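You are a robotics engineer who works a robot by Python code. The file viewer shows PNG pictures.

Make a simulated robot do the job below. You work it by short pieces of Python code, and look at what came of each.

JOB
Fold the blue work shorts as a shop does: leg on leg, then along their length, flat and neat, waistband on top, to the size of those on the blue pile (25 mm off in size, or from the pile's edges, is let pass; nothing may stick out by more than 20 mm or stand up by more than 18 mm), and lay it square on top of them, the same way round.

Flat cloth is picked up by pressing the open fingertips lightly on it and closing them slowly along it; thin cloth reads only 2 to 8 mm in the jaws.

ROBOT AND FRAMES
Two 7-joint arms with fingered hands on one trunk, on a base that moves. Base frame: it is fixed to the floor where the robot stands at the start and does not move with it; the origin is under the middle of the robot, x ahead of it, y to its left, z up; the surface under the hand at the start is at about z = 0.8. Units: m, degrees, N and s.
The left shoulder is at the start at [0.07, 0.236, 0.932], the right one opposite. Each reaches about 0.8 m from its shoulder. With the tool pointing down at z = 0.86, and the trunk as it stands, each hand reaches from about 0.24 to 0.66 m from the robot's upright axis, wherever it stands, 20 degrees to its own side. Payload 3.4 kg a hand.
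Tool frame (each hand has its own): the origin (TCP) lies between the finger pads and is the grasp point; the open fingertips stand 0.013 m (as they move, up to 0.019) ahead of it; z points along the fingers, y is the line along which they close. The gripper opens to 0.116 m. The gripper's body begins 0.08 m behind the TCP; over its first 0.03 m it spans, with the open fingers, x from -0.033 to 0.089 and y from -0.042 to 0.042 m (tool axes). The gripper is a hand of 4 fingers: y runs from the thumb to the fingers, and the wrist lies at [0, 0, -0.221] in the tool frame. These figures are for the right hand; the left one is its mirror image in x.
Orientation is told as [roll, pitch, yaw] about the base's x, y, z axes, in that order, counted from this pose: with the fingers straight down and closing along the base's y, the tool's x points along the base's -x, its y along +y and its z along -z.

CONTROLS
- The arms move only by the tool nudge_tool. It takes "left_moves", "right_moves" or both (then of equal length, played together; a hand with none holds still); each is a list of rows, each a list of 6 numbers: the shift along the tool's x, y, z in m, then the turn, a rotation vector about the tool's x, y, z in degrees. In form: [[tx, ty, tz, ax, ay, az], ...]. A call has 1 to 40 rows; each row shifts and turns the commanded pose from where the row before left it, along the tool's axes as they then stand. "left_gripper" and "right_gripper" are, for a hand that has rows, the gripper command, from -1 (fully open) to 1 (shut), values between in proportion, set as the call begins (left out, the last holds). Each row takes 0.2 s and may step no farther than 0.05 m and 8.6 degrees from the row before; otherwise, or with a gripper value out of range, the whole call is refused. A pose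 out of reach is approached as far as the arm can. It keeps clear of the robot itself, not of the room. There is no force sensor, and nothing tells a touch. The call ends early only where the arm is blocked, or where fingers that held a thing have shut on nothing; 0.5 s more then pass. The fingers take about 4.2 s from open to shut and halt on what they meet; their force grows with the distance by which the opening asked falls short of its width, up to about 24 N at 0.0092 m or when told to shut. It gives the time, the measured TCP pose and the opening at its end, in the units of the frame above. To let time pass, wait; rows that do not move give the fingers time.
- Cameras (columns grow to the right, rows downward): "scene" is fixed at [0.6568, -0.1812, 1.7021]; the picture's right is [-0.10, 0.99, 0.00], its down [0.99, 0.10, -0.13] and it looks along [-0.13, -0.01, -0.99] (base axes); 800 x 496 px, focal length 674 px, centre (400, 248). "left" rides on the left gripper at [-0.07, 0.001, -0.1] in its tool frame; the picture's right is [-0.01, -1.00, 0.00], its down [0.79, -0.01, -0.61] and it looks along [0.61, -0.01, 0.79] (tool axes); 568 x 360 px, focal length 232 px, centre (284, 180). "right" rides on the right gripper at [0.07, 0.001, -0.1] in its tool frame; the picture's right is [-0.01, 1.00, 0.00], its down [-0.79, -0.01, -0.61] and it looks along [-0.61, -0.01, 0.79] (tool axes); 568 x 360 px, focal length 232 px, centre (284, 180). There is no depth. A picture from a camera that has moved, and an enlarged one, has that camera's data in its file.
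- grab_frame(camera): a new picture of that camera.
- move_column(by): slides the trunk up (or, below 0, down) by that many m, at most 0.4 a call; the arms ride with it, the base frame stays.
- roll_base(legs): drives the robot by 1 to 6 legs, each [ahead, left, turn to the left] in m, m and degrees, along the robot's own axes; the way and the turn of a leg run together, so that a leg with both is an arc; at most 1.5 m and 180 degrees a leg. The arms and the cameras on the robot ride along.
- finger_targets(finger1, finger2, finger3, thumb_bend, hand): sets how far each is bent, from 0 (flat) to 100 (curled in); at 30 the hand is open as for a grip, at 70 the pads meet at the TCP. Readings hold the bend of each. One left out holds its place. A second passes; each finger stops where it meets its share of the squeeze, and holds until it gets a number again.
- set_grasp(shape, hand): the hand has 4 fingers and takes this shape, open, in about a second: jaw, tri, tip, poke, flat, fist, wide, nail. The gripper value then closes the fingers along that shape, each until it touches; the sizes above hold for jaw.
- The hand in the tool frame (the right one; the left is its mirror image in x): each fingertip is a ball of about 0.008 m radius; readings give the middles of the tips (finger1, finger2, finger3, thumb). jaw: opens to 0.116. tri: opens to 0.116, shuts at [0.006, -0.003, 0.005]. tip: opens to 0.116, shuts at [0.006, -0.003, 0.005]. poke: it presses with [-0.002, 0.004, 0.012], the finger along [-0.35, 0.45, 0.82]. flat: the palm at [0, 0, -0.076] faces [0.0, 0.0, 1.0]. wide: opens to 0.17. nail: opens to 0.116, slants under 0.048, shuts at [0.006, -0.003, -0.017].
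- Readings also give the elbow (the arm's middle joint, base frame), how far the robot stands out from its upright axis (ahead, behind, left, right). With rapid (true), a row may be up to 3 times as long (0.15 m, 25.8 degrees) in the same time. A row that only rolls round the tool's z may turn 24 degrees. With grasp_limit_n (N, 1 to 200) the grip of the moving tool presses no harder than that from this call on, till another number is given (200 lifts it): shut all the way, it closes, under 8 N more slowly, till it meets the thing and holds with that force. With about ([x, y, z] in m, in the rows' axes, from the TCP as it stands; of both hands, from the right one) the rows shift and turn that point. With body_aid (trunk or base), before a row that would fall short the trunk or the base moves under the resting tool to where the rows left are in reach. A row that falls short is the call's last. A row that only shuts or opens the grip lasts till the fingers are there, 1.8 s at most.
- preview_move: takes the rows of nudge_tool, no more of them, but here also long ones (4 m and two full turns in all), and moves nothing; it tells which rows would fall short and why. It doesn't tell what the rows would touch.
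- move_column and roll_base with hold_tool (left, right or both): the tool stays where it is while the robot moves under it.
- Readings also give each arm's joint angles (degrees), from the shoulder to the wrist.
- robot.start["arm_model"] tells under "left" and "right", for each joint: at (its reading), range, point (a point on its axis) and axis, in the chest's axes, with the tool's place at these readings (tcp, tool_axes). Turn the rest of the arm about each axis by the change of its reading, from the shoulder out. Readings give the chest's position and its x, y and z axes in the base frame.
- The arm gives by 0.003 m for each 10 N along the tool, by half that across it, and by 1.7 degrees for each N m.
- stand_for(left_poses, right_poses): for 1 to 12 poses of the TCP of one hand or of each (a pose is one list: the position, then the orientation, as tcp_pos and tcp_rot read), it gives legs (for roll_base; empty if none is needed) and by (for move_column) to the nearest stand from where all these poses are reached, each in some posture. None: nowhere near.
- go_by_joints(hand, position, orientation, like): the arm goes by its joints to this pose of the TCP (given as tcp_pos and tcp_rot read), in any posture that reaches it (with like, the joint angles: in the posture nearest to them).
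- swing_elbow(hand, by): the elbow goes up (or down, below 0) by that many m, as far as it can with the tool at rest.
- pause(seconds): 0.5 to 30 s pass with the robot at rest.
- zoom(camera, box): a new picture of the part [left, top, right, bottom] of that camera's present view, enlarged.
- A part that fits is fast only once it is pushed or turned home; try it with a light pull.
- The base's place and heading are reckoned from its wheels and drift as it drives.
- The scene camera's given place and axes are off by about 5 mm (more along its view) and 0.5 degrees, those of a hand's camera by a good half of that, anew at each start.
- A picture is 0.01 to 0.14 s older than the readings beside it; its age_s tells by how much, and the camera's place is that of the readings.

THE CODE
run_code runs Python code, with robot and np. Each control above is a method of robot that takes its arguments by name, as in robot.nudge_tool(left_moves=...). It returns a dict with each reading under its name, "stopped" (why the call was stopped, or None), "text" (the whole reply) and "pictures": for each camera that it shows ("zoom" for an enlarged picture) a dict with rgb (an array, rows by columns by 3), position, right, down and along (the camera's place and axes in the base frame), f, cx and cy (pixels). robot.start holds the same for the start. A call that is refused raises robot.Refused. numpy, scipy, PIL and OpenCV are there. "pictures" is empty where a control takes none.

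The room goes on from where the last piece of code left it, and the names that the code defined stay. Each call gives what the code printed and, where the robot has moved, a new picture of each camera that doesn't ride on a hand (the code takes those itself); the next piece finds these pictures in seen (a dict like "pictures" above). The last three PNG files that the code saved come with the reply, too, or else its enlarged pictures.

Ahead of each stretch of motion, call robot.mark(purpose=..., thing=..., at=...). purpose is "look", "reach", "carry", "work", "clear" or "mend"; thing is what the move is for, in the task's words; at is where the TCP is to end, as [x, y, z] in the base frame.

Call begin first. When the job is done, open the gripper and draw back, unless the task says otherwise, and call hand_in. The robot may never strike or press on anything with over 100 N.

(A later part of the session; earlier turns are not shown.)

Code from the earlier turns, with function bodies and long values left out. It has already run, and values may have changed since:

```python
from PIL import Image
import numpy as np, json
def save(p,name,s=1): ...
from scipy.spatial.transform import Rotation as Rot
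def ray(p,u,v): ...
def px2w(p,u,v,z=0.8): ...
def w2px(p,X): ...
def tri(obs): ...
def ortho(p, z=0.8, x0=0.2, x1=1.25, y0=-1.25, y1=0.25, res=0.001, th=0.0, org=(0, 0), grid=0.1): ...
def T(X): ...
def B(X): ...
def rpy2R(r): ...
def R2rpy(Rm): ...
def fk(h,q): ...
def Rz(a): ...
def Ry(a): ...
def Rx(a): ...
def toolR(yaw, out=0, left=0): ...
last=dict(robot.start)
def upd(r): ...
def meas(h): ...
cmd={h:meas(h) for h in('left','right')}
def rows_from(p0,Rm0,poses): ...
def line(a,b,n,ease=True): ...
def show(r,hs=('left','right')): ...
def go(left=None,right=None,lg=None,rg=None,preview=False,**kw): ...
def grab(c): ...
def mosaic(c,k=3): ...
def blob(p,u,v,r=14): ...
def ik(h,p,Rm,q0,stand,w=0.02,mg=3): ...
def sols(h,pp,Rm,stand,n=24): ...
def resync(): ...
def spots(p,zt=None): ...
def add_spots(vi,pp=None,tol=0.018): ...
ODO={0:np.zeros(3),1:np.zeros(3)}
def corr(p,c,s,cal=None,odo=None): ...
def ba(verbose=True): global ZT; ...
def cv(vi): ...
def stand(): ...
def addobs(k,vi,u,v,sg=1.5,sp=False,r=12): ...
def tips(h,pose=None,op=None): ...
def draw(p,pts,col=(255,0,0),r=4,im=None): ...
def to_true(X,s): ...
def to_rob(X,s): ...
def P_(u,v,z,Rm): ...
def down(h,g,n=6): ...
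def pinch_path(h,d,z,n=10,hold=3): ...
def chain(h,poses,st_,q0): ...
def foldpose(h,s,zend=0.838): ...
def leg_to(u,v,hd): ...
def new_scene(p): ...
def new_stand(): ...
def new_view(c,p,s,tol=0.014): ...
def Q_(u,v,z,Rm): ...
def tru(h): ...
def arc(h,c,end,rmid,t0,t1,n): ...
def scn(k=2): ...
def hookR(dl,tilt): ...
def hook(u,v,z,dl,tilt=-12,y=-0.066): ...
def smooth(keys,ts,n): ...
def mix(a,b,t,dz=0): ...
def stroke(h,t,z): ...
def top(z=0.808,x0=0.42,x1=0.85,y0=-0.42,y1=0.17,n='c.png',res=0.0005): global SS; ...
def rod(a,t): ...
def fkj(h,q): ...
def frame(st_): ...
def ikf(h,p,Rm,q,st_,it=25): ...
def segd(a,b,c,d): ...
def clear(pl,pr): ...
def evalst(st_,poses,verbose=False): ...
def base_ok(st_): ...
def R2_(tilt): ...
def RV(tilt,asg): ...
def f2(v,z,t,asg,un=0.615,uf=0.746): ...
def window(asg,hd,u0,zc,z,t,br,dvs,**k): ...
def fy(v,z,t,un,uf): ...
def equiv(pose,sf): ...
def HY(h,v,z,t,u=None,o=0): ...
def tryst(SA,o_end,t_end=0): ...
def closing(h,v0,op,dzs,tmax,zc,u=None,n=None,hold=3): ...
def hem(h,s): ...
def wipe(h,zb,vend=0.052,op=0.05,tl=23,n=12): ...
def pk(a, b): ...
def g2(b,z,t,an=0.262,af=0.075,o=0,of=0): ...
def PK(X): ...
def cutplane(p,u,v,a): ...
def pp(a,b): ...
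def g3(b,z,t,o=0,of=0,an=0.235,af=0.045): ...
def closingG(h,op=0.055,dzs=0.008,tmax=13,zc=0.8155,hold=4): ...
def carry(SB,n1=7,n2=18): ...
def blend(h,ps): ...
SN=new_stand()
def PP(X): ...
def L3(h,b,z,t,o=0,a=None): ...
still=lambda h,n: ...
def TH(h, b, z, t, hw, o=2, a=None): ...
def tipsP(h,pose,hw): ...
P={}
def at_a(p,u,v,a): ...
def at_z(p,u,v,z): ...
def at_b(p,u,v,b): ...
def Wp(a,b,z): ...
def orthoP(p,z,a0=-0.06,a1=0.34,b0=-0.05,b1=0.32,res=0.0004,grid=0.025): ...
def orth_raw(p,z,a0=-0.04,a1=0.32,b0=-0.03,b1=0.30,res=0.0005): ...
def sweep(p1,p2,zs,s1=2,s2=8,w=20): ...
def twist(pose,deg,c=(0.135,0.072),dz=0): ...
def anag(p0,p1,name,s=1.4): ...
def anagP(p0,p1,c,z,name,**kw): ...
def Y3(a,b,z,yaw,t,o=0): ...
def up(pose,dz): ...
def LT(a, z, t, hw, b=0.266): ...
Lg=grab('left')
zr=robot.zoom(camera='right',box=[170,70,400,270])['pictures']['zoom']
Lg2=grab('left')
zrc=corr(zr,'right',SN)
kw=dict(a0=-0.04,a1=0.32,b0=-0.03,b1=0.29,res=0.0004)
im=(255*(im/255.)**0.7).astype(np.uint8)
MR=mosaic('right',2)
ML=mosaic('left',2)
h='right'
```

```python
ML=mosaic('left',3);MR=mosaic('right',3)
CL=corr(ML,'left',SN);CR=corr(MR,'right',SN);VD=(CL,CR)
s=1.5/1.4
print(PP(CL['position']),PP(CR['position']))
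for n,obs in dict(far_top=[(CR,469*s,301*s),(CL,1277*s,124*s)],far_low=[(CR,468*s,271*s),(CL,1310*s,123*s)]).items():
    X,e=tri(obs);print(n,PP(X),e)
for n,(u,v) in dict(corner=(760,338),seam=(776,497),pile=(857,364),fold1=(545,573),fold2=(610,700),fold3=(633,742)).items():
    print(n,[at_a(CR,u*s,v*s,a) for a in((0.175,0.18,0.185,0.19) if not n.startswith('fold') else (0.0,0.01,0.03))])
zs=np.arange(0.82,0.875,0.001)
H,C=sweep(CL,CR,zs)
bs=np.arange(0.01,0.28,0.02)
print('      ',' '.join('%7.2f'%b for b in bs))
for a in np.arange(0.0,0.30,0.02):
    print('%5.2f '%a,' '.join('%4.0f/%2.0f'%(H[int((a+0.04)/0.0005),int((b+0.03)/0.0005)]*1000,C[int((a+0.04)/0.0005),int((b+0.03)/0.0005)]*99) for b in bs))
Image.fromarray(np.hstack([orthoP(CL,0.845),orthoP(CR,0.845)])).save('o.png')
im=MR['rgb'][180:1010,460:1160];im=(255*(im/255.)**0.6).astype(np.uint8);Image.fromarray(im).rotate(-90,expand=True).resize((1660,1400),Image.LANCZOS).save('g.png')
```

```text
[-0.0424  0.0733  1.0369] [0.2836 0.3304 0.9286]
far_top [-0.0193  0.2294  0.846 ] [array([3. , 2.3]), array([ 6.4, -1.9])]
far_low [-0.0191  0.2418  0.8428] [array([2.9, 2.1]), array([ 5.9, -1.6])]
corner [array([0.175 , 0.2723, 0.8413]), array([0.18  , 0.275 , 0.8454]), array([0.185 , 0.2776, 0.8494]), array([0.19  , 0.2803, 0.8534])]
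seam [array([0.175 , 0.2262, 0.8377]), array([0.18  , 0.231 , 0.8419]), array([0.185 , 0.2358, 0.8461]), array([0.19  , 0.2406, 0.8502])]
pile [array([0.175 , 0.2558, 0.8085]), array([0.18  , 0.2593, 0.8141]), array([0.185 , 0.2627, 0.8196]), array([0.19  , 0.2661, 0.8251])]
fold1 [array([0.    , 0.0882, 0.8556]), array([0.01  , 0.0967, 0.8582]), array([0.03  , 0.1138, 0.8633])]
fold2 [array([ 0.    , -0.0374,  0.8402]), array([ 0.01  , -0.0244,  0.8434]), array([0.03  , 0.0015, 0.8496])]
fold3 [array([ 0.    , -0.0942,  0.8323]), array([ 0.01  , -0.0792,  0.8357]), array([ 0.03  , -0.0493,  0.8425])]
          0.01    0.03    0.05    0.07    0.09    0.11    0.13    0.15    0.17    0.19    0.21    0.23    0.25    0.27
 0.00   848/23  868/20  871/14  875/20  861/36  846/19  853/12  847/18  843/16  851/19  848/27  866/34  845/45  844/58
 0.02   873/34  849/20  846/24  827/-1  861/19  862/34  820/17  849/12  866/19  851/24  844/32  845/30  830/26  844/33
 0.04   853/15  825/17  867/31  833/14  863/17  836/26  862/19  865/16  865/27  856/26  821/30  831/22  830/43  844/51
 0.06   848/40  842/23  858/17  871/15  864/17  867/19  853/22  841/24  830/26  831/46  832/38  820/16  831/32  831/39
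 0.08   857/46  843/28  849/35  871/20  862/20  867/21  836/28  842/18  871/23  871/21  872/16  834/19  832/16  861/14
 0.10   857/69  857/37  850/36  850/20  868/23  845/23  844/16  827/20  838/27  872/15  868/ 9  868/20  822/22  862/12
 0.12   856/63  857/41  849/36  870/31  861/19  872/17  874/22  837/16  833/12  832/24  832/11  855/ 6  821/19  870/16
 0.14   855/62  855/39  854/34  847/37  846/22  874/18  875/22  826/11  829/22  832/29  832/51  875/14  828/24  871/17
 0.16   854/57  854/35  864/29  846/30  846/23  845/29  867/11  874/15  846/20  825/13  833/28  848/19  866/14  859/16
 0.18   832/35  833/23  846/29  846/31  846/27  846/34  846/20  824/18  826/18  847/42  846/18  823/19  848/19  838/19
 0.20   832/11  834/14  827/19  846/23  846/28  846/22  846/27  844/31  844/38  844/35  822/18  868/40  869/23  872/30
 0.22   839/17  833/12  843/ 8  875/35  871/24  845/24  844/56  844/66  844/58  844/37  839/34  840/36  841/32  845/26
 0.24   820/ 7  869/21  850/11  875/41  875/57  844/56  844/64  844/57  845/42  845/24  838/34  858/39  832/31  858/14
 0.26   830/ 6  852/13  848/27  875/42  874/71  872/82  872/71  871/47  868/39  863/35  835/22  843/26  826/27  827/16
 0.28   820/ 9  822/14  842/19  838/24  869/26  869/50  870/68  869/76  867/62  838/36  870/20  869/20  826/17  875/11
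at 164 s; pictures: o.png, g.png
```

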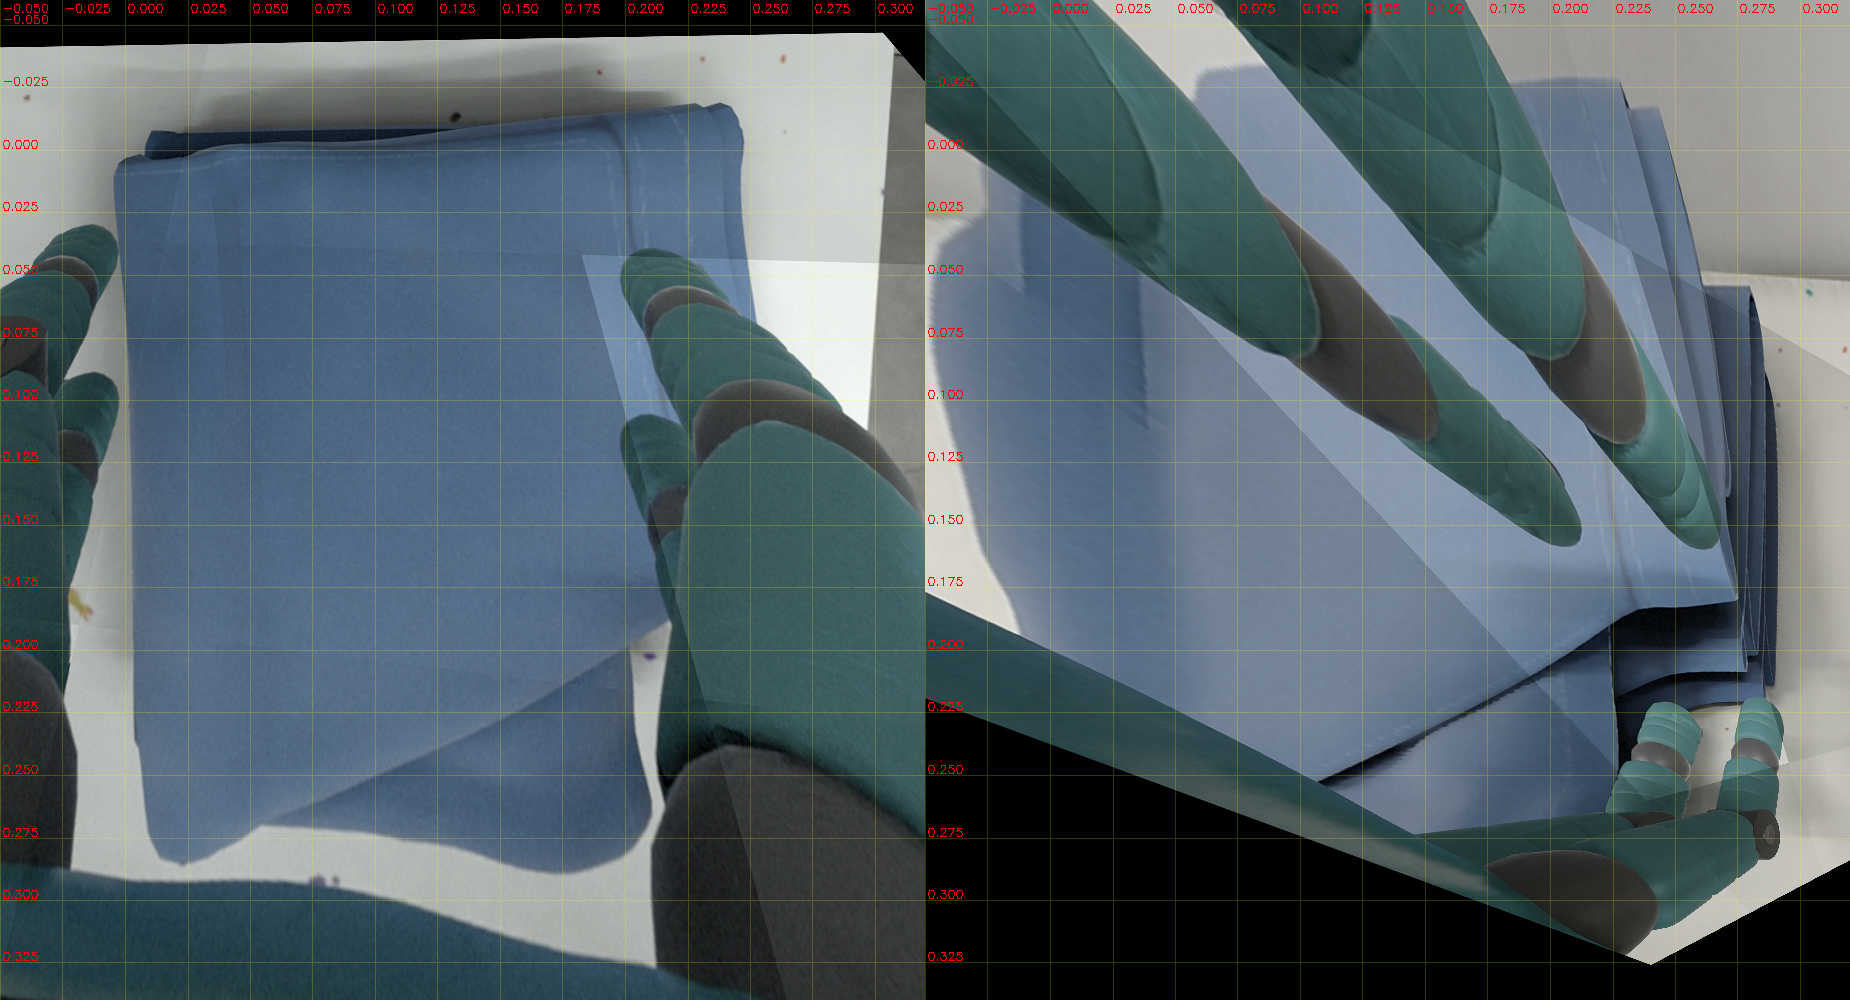

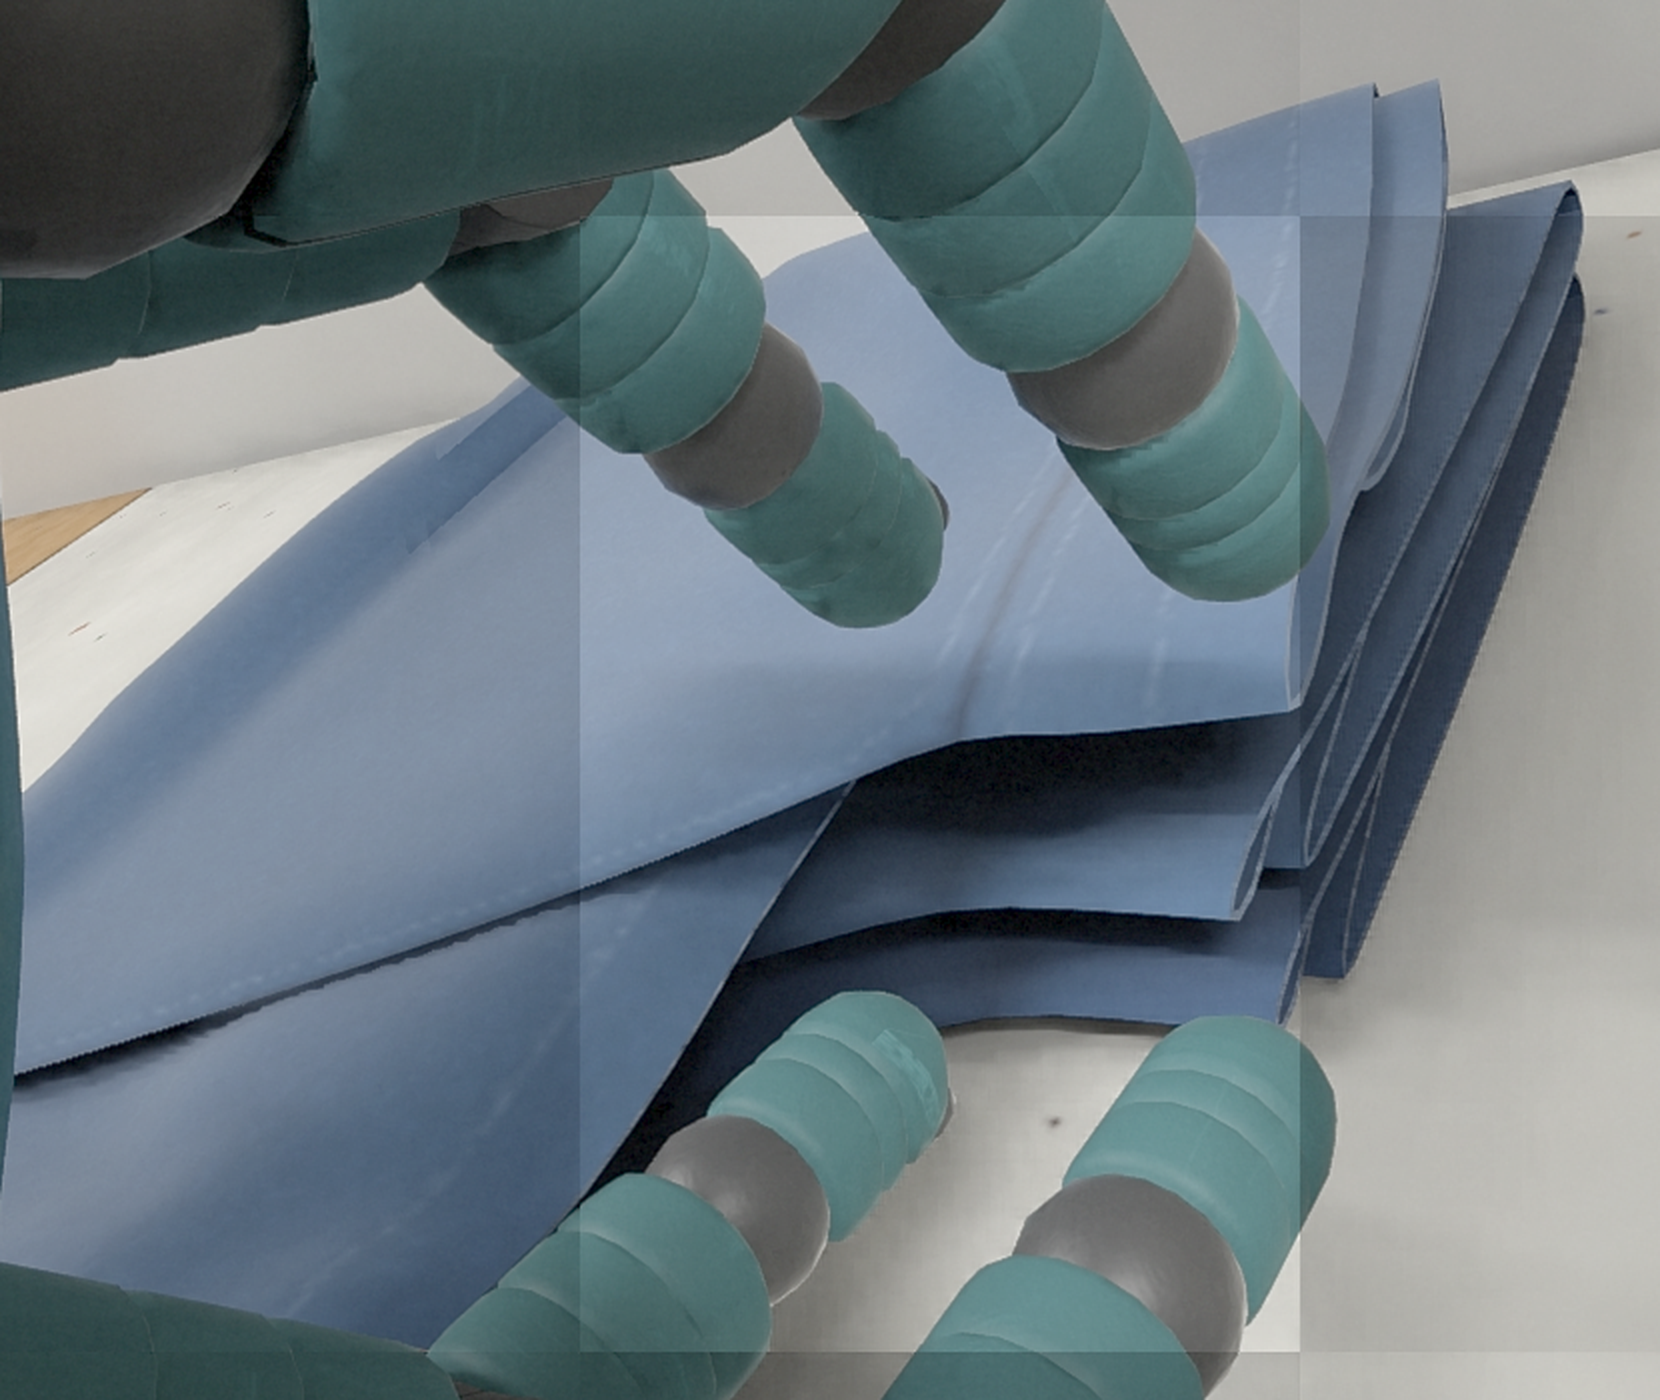

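```python
def FT(a,b,z,t=-7,hw=0.066):
    tr=np.radians(t);zb,zz=np.sin(-tr),-np.cos(tr);yb,yz=-np.cos(tr),np.sin(tr)
    return Y3(a,b-(hw*yb+0.005*zb),z-(hw*yz+0.005*zz),0,t)
k=[cmd['left'],FT(0.036,0.021,0.875),FT(0.037,0.014,0.856),FT(0.039,0.011,0.8478),FT(0.06,0.0115,0.8475),FT(0.10,0.013,0.8475)]
P['left']=smooth(k,[0,0.7,1.1,1.6,2.2,3.0],15)
rest=smooth([P['left'][-1],FT(0.235,0.019,0.8478)],[0,1],8)
r=go(left=P['left']+rest,preview=True)
if 'every row is in reach' in r['text']:
    robot.mark(purpose='work',thing='fold of the blue work shorts, flat',at=[float(x) for x in rest[-1][0]])
    r=go(left=P['left'])
    MR=mosaic('right',2);ML=mosaic('left',2);save(ML,'l.png',1.3)
    im=MR['rgb'][120:680,300:780];im=(255*(im/255.)**0.6).astype(np.uint8);Image.fromarray(im).rotate(-90,expand=True).resize((1400,1200),Image.LANCZOS).save('g.png')
    h='left';print(PP(to_true(meas(h)[0],SN)),[PP(to_true(t,SN)) for t in tips(h)])
```

```text
every row is in reach
left fingertips at the last pose, as now bent (base frame): [[0.681, -0.651, 0.848], [0.643, -0.645, 0.848], [0.623, -0.774, 0.865], [0.659, -0.78, 0.864]]
t 168.0 stopped None
left T [ 0.9393 -0.5153  0.8614] err mm [0.  2.4 0.9] rot err [ 0.4 -0.2 -0.1] open 0.1156 bend [30.0, 30.0, 30.0, 27.0] q [95.3, 31.2, -100.0, 84.4, -83.7, 76.7, -11.8] elbow [ 0.8206 -0.2076  1.116 ]
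right T [ 0.8389 -0.7151  0.8663] err mm [0.5 1.9 0.3] rot err [-0.2 -0.2  0.2] open 0.0316 bend [59.0, 59.0, 59.0, 59.0] q [103.5, 54.5, -121.0, 126.7, 33.7, -43.4, -105.2] elbow [ 0.4682 -0.9273  1.125 ]
base T [ 0.3982 -0.4275] -20.799999999999997 chest [0.2851, -0.5091, 1.0975] [0.0024, -0.002, 1.0]
[0.0998 0.0755 0.8614] [array([0.0805, 0.0105, 0.8496]), array([0.1186, 0.0104, 0.8488]), array([0.1181, 0.1419, 0.865 ]), array([0.0813, 0.1415, 0.8649])]
at 168 s; pictures: scene, l.png, g.png
```

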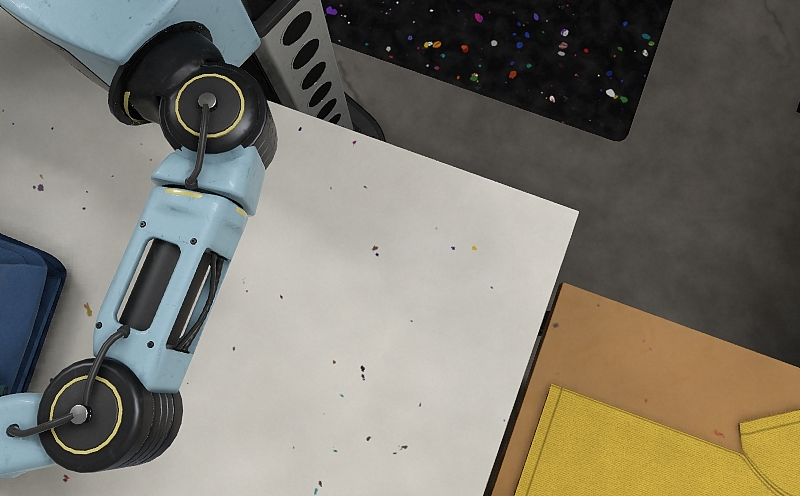

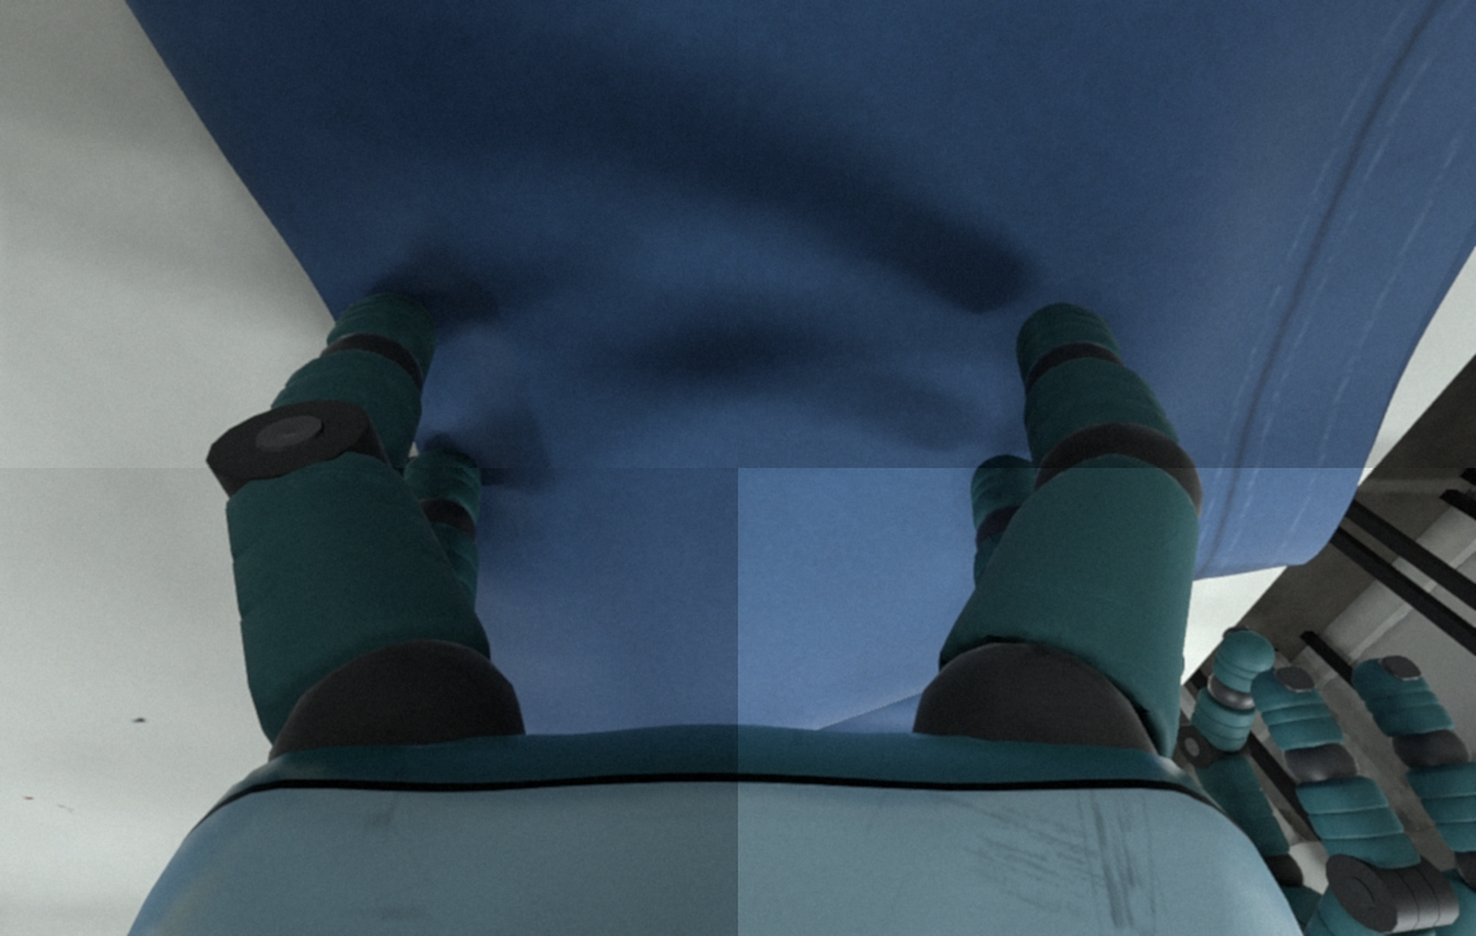

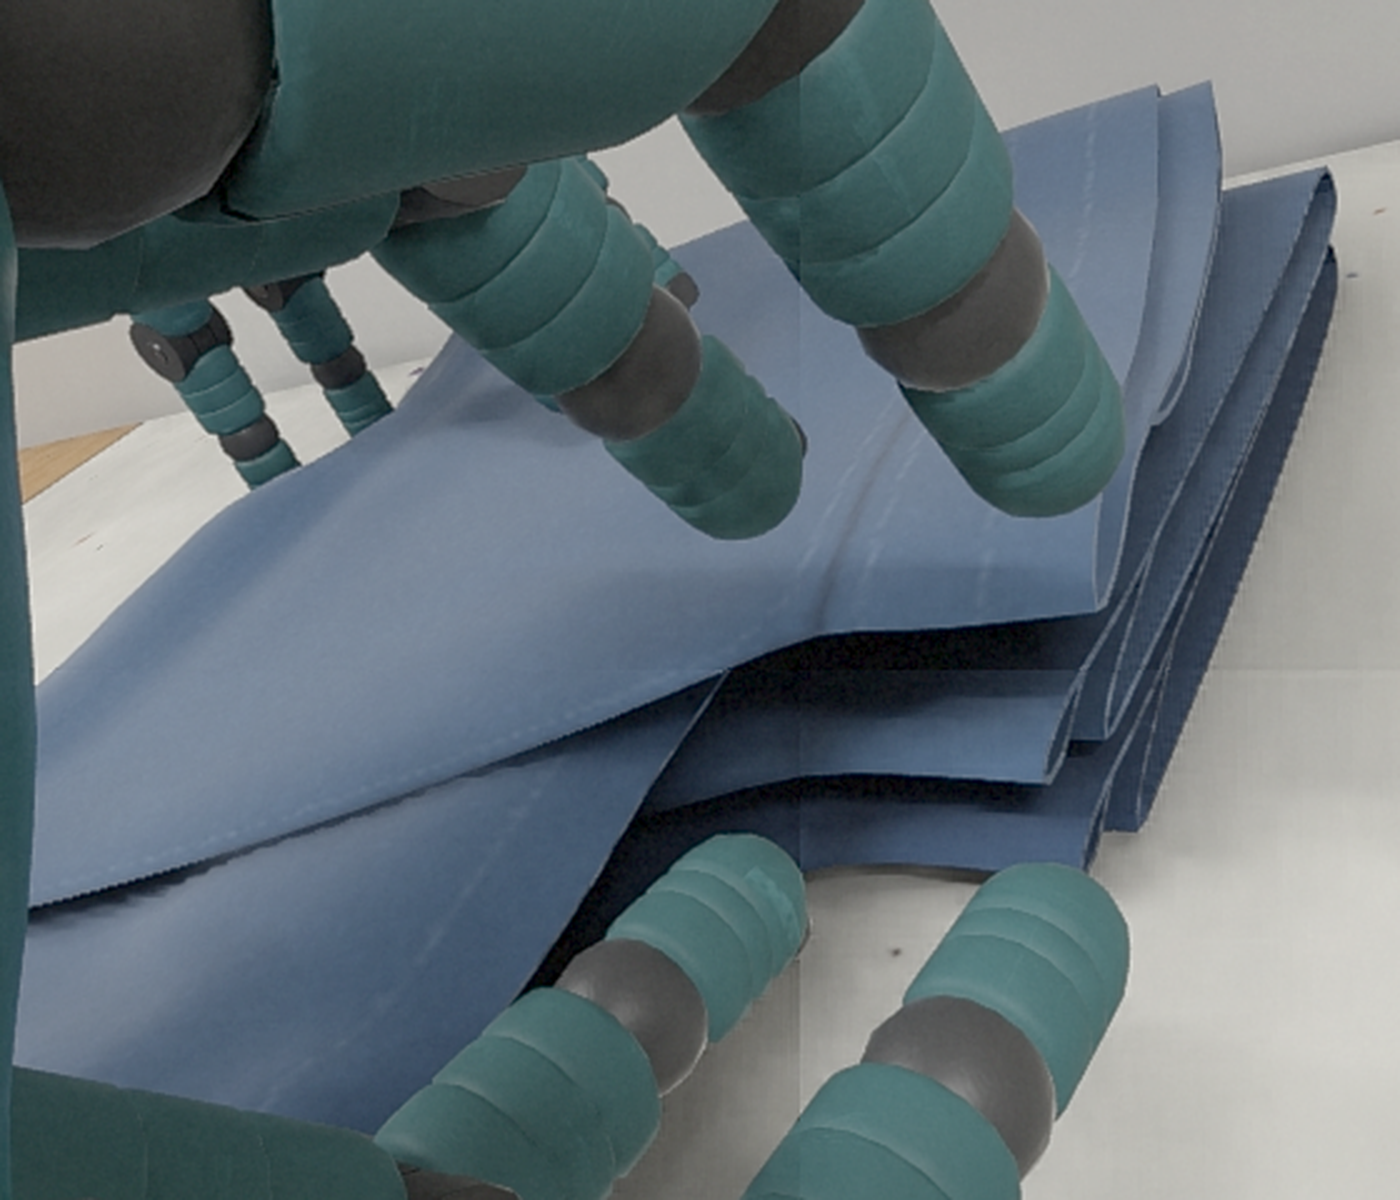

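```python
k=[cmd['left'],FT(0.13,0.0145,0.8475),FT(0.215,0.019,0.8475),FT(0.235,0.020,0.8485),FT(0.238,0.016,0.875),FT(0.225,-0.03,0.93)]
P['left']=smooth(k,[0,0.6,1.8,2.3,2.8,3.6],18)
k=[cmd['right'],Y3(0.228,0.269,0.89,90,-47),Y3(0.238,0.272,0.915,90,-45),Y3(0.238,0.272,0.915,90,-45)]
P['right']=smooth(k,[0,0.9,2.4,3.6],18)
r=go(left=P['left'],right=P['right'],preview=True)
if 'every row is in reach' in r['text']:
    r=go(left=P['left'],right=P['right'],rg=-1)
    MR=mosaic('right',3);CR=corr(MR,'right',SN);VE=CR
    im=(255*(MR['rgb'][:,300:1400]/255.)**0.65).astype(np.uint8);Image.fromarray(im).rotate(-90,expand=True).resize((1512,1540),Image.LANCZOS).save('g.png')
    print(PP(CR['position']))
```

```text
every row is in reach
left fingertips at the last pose, as now bent (base frame): [[0.698, -0.604, 0.931], [0.661, -0.599, 0.93], [0.641, -0.728, 0.947], [0.677, -0.734, 0.946]]
right fingertips at the last pose, as now bent (base frame): [[0.604, -0.915, 0.895], [0.61, -0.877, 0.895], [0.644, -0.883, 0.93], [0.637, -0.92, 0.929]]
t 172.4 stopped None
left T [ 0.8107 -0.4833  0.9432] err mm [-0.2  2.5  0.2] rot err [ 0.1 -0.1 -0. ] open 0.1156 bend [30.0, 29.0, 30.0, 27.0] q [105.4, 42.7, -93.9, 117.1, -78.4, 83.9, 10.2] elbow [ 0.8044 -0.1509  1.154 ]
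right T [ 0.8192 -0.7216  0.9154] err mm [0.4 1.5 0.4] rot err [0.2 0.  0.3] open 0.1152 bend [29.0, 30.0, 30.0, 31.0] q [114.2, 59.2, -120.6, 131.1, 52.2, -46.2, -116.6] elbow [ 0.4403 -0.9311  1.15  ]
base T [ 0.3982 -0.4275] -20.799999999999997 chest [0.2846, -0.5089, 1.0973] [0.0019, -0.0018, 1.0]
[0.3    0.3358 0.9809]
at 172 s; pictures: scene, g.png
```

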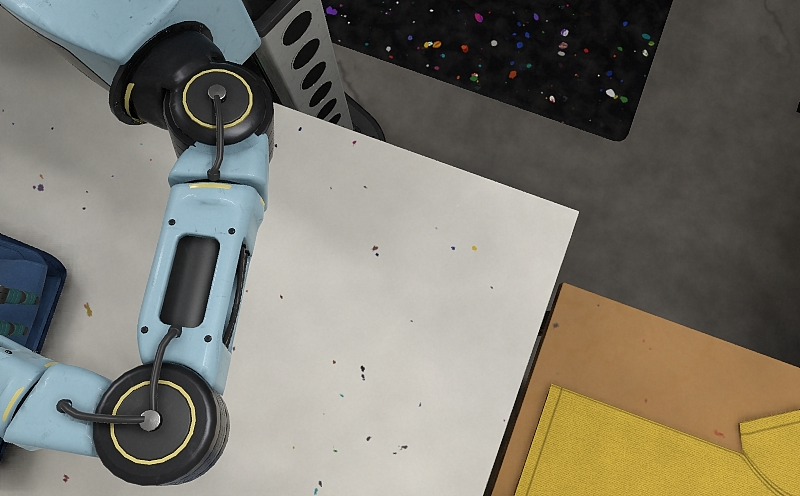

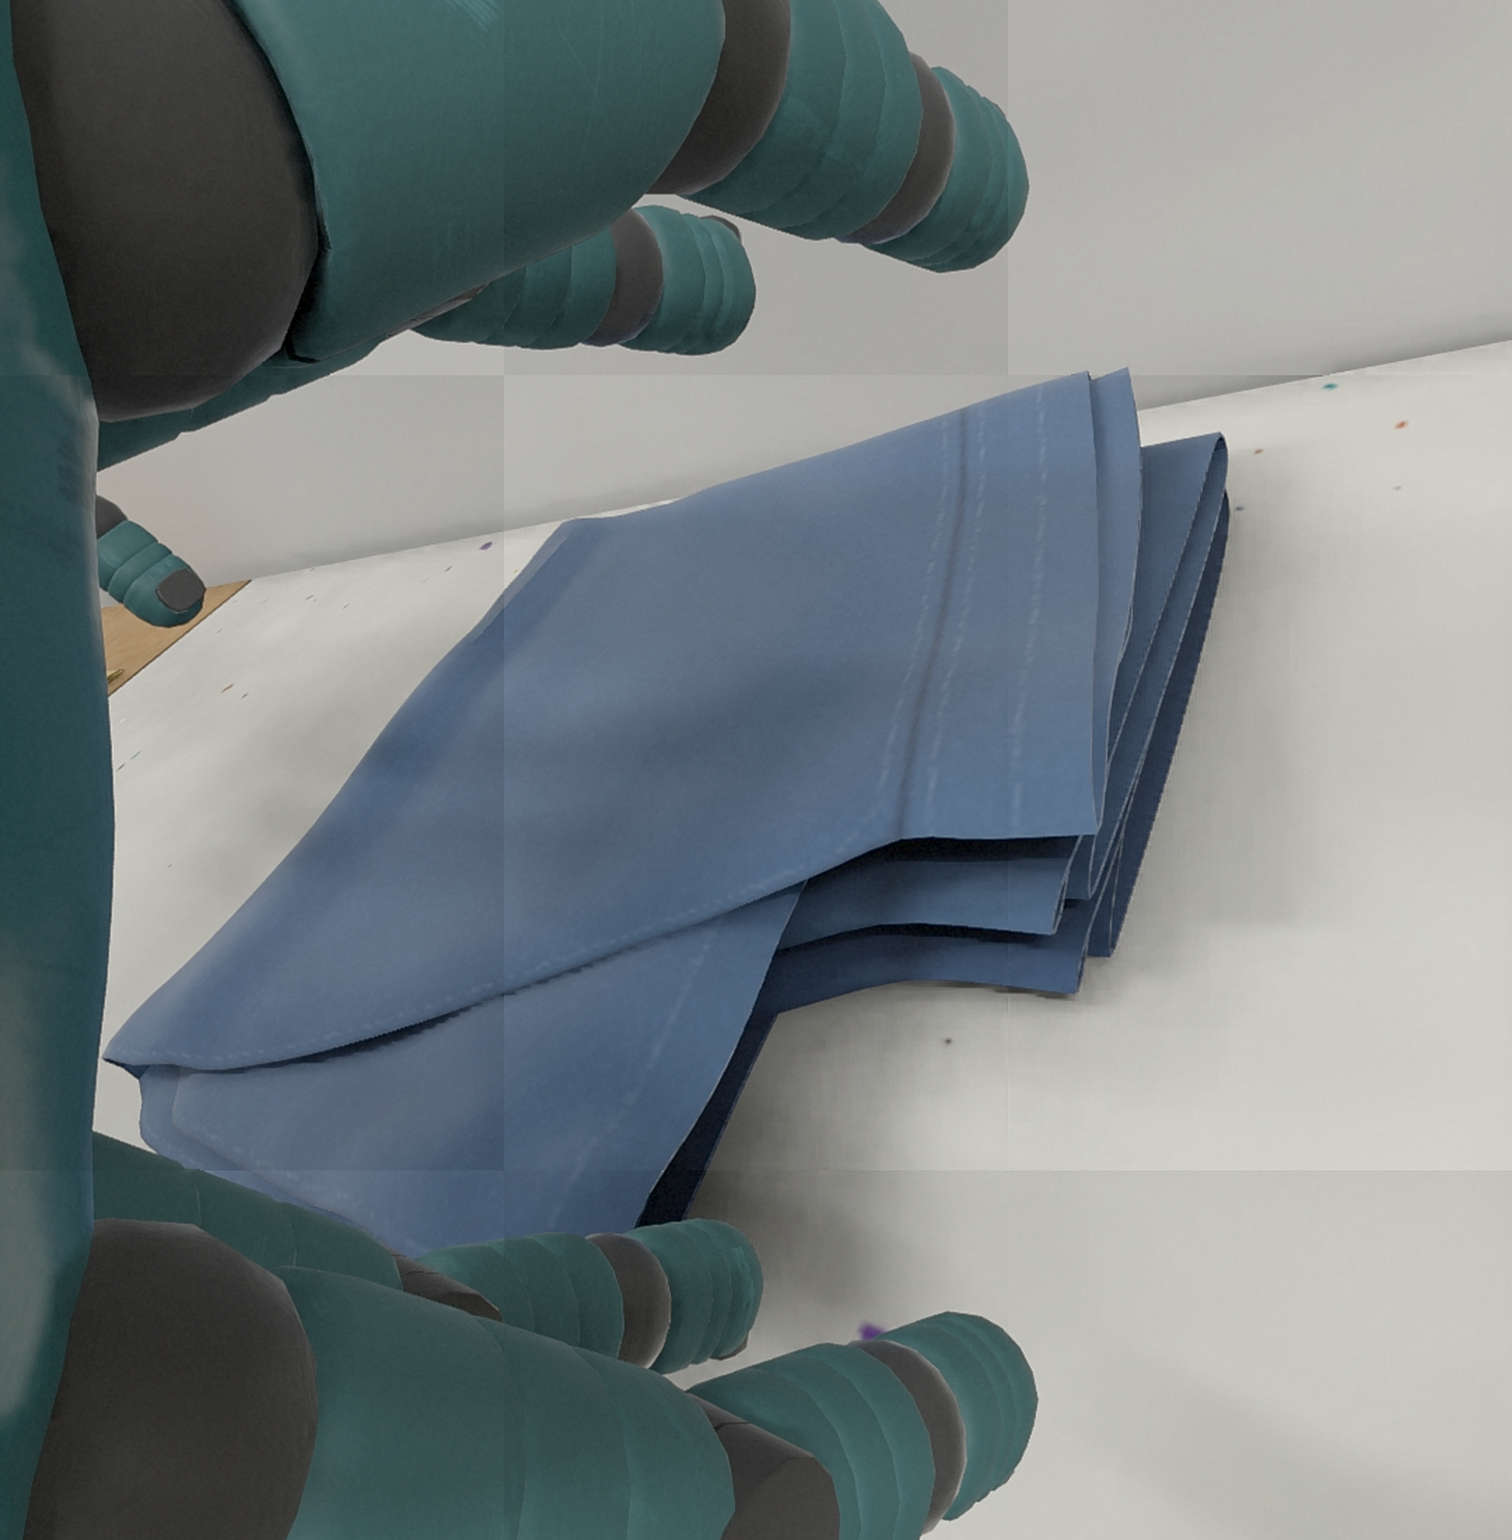

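```python
def gpx(x,y): return (300+y/1.4,1080-x/1.4)
for x,y in[(565,521),(500,598),(440,665),(370,750),(300,840),(200,955),(105,1057)]:
    print([at_b(VE,*gpx(x,y),b) for b in(0.005,0.015,0.025)])
k=[cmd['left'],Y3(0.215,-0.04,0.985,0,-7),Y3(0.21,-0.14,1.0,0,-7)]
P['left']=smooth(k,[0,0.9,2.0],10)
k=[cmd['right'],Y3(0.24,0.262,0.975,84,-37),Y3(0.24,0.24,1.02,72,-25)]
P['right']=smooth(k,[0,1.0,2.0],10)
go(left=P['left'],right=P['right'],preview=True)
# what the right camera would see from there
p,Rm=P['right'][-1];pw=to_true(p,SN);Rw=Rot.from_rotvec([0,0,ODO[SN][2]]).as_matrix()@Rm
cam=dict(position=pw+Rw@[0.07,0.001,-0.1],right=Rw@[-0.01,1,0],down=Rw@[-0.79,-0.01,-0.61],along=Rw@[-0.61,-0.01,0.79],f=696,cx=852,cy=540)
print(PP(cam['position']),[w2px(cam,Wp(a,b,0.845)).round() for a,b in[(0,0),(0.28,0),(0.3,0.2),(0.18,0.275),(-0.02,0.245),(0.14,0.01)]])
```

```text
[array([0.0125, 0.005 , 0.8516]), array([0.0211, 0.015 , 0.8556]), array([0.0298, 0.025 , 0.8595])]
[array([0.0655, 0.005 , 0.8492]), array([0.0726, 0.015 , 0.8532]), array([0.0797, 0.025 , 0.8572])]
[array([0.1075, 0.005 , 0.8484]), array([0.1133, 0.015 , 0.8524]), array([0.1191, 0.025 , 0.8564])]
[array([0.1527, 0.005 , 0.8458]), array([0.1571, 0.015 , 0.8499]), array([0.1616, 0.025 , 0.854 ])]
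[array([0.1937, 0.005 , 0.8423]), array([0.197 , 0.015 , 0.8465]), array([0.2002, 0.025 , 0.8507])]
[array([0.2416, 0.005 , 0.8409]), array([0.2434, 0.015 , 0.8452]), array([0.2452, 0.025 , 0.8494])]
[array([0.2792, 0.005 , 0.8414]), array([0.2799, 0.015 , 0.8456]), array([0.2805, 0.025 , 0.8498])]
every row is in reach
left fingertips at the last pose, as now bent (base frame): [[0.74, -0.434, 0.988], [0.703, -0.427, 0.987], [0.683, -0.557, 1.004], [0.719, -0.563, 1.003]]
right fingertips at the last pose, as now bent (base frame): [[0.562, -0.857, 0.988], [0.58, -0.823, 0.988], [0.686, -0.877, 1.044], [0.669, -0.911, 1.044]]
[0.3027 0.2932 1.1102] [array([761., 680.]), array([1216.,  735.]), array([1258.,  331.]), array([884., 188.]), array([574., 346.]), array([945., 691.])]
at 172 s; pictures: scene
```

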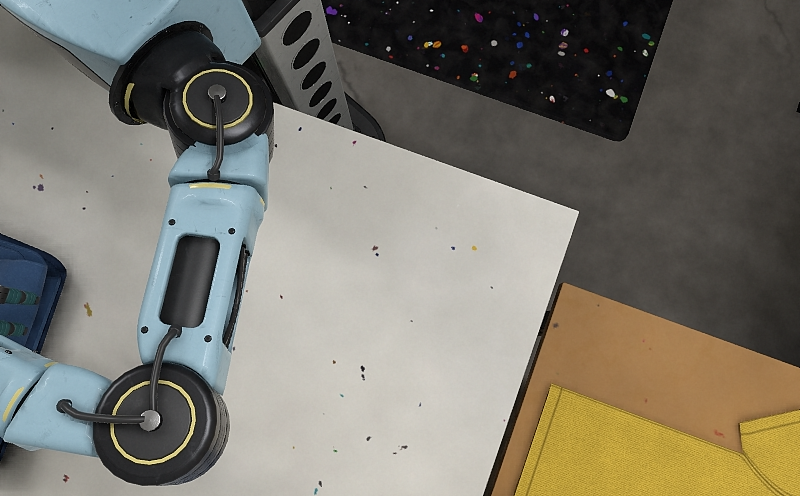

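```python
best=[]
for a in(0.24,0.26,0.28):
  for b in(0.2,0.22,0.24):
    for z in(1.03,1.06):
      for yaw in(70,80,90):
        for t in(-25,-20,-15,-10):
            p,Rm=Y3(a,b,z,yaw,t);pw=to_true(p,SN);Rw=Rot.from_rotvec([0,0,ODO[SN][2]]).as_matrix()@Rm
            cam=dict(position=pw+Rw@[0.07,0.001,-0.1],right=Rw@[-0.01,1,0],down=Rw@[-0.79,-0.01,-0.61],along=Rw@[-0.61,-0.01,0.79],f=696,cx=852,cy=540)
            U=np.array([w2px(cam,Wp(aa,bb,0.84)) for aa,bb in[(0,0),(0.28,0),(0.31,0.2),(0.19,0.275),(-0.02,0.265)]])
            m=min((U[:,0]-np.where(U[:,1]<520,510,590)).min(),(np.where(U[:,1]<520,1160,1095)-U[:,0]).min(),U[:,1].min()-10,900-U[:,1].max())
            best.append((m,a,b,z,yaw,t))
best.sort(reverse=True);print(best[:6])
m,a,b,z,yaw,t=best[0]
k=[cmd['right'],Y3((0.238+a)/2,(0.272+b)/2+0.008,0.995,(90+yaw)/2,(-45+t)/2),Y3(a,b,z,yaw,t)]
P['right']=smooth(k,[0,1.0,2.0],10)
r=go(left=P['left'],right=P['right'],preview=True)
if 'every row is in reach' in r['text']:
    robot.mark(purpose='clear',thing='blue work shorts on the pile',at=[float(x) for x in P['right'][-1][0]])
    r=go(left=P['left'],right=P['right'])
    MR=mosaic('right',3);CR=corr(MR,'right',SN);VF=CR
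    im=(255*(MR['rgb'][0:950,400:1300]/255.)**0.65).astype(np.uint8);Image.fromarray(im).rotate(-90,expand=True).resize((1520,1440),Image.LANCZOS).save('g.png')
    zs=np.arange(0.82,0.875,0.001)
    H,C=sweep(VE,VF,zs)
    print('      ',' '.join('%7.2f'%b for b in bs))
    for a in np.arange(0.0,0.30,0.02):
        print('%5.2f '%a,' '.join('%4.0f/%2.0f'%(H[int((a+0.04)/0.0005),int((b+0.03)/0.0005)]*1000,C[int((a+0.04)/0.0005),int((b+0.03)/0.0005)]*99) for b in bs))
    Image.fromarray(orthoP(VF,0.844)).save('o.png')
```

```text
[(np.float64(1.8328411343709377), 0.28, 0.24, 1.06, 80, -25), (np.float64(0.650757391772629), 0.28, 0.24, 1.06, 90, -25), (np.float64(-1.7422705512499306), 0.28, 0.22, 1.06, 80, -25), (np.float64(-4.8891396636500986), 0.26, 0.24, 1.06, 80, -20), (np.float64(-5.609440312675815), 0.28, 0.2, 1.06, 80, -25), (np.float64(-11.51589404784022), 0.28, 0.22, 1.06, 90, -25)]
every row is in reach
left fingertips at the last pose, as now bent (base frame): [[0.74, -0.434, 0.988], [0.703, -0.427, 0.987], [0.683, -0.557, 1.004], [0.719, -0.563, 1.003]]
right fingertips at the last pose, as now bent (base frame): [[0.521, -0.859, 1.028], [0.535, -0.823, 1.028], [0.648, -0.862, 1.084], [0.635, -0.898, 1.084]]
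t 175.0 stopped None
left T [ 0.8105 -0.3071  0.9998] err mm [-0.   3.3 -0.2] rot err [-0. -0. -0.] open 0.1156 bend [30.0, 29.0, 30.0, 27.0] q [110.8, 79.9, -85.4, 131.4, -69.1, 99.1, -9.3] elbow [ 0.7065 -0.0063  1.127 ]
right T [ 0.7746 -0.6934  1.0609] err mm [0.4 1.6 0.9] rot err [ 0.1  0.1 -0. ] open 0.1152 bend [29.0, 30.0, 30.0, 31.0] q [134.8, 46.6, -106.1, 118.8, 104.4, -76.3, -125.5] elbow [ 0.4564 -0.8921  1.239 ]
base T [ 0.3982 -0.4275] -20.799999999999997 chest [0.2846, -0.5079, 1.0977] [0.002, -0.0008, 1.0]
          0.01    0.03    0.05    0.07    0.09    0.11    0.13    0.15    0.17    0.19    0.21    0.23    0.25    0.27
 0.00   852/42  847/42  846/45  847/47  850/75  851/88  851/90  851/87  852/89  851/86  851/85  847/70  847/60  825/64
 0.02   852/47  848/64  847/73  847/59  850/71  851/86  851/85  852/85  852/85  846/75  846/77  842/75  829/46  820/59
 0.04   838/40  855/51  848/62  847/41  851/31  853/34  851/27  852/29  851/39  843/80  842/89  841/77  835/70  822/25
 0.06   847/28  864/47  848/58  846/37  846/36  846/40  847/26  851/16  851/33  842/70  842/92  841/78  836/73  862/12
 0.08   848/31  864/38  864/57  848/31  846/38  846/37  846/36  847/31  848/31  840/49  842/90  841/82  837/77  874/23
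 0.10   849/56  850/29  850/35  848/28  846/39  846/39  846/44  846/37  847/44  846/40  842/90  842/87  839/74  835/24
 0.12   851/75  851/40  864/37  848/31  846/40  846/46  846/45  846/37  847/28  820/17  843/78  843/85  842/69  832/31
 0.14   852/86  852/64  850/33  849/31  846/22  846/48  846/44  846/30  847/17  846/23  845/70  845/88  845/66  832/44
 0.16   851/67  850/59  850/38  848/37  846/14  845/15  846/20  846/40  846/36  846/46  846/73  846/93  846/75  875/ 9
 0.18   847/68  847/45  849/24  847/44  846/ 7  867/ 6  871/15  846/23  847/38  847/48  844/76  844/83  844/78  874/27
 0.20   845/81  845/54  847/42  846/34  845/24  872/21  874/28  866/37  846/42  845/75  844/54  844/18  838/28  875/19
 0.22   845/78  845/55  848/39  846/46  845/46  846/40  846/37  846/50  846/83  846/81  821/26  864/26  820/43  820/36
 0.24   845/65  846/46  849/39  847/47  845/63  844/85  844/86  846/76  847/78  847/54  821/61  821/35  845/42  826/32
 0.26   847/54  847/50  848/65  848/72  845/87  844/88  844/87  846/66  875/30  820/25  821/39  851/31  864/37  872/34
 0.28   829/32  875/11  875/29  845/39  846/61  847/48  830/38  847/48  848/53  859/46  867/27  851/16  855/12  857/13
at 175 s; pictures: scene, g.png, o.png
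```

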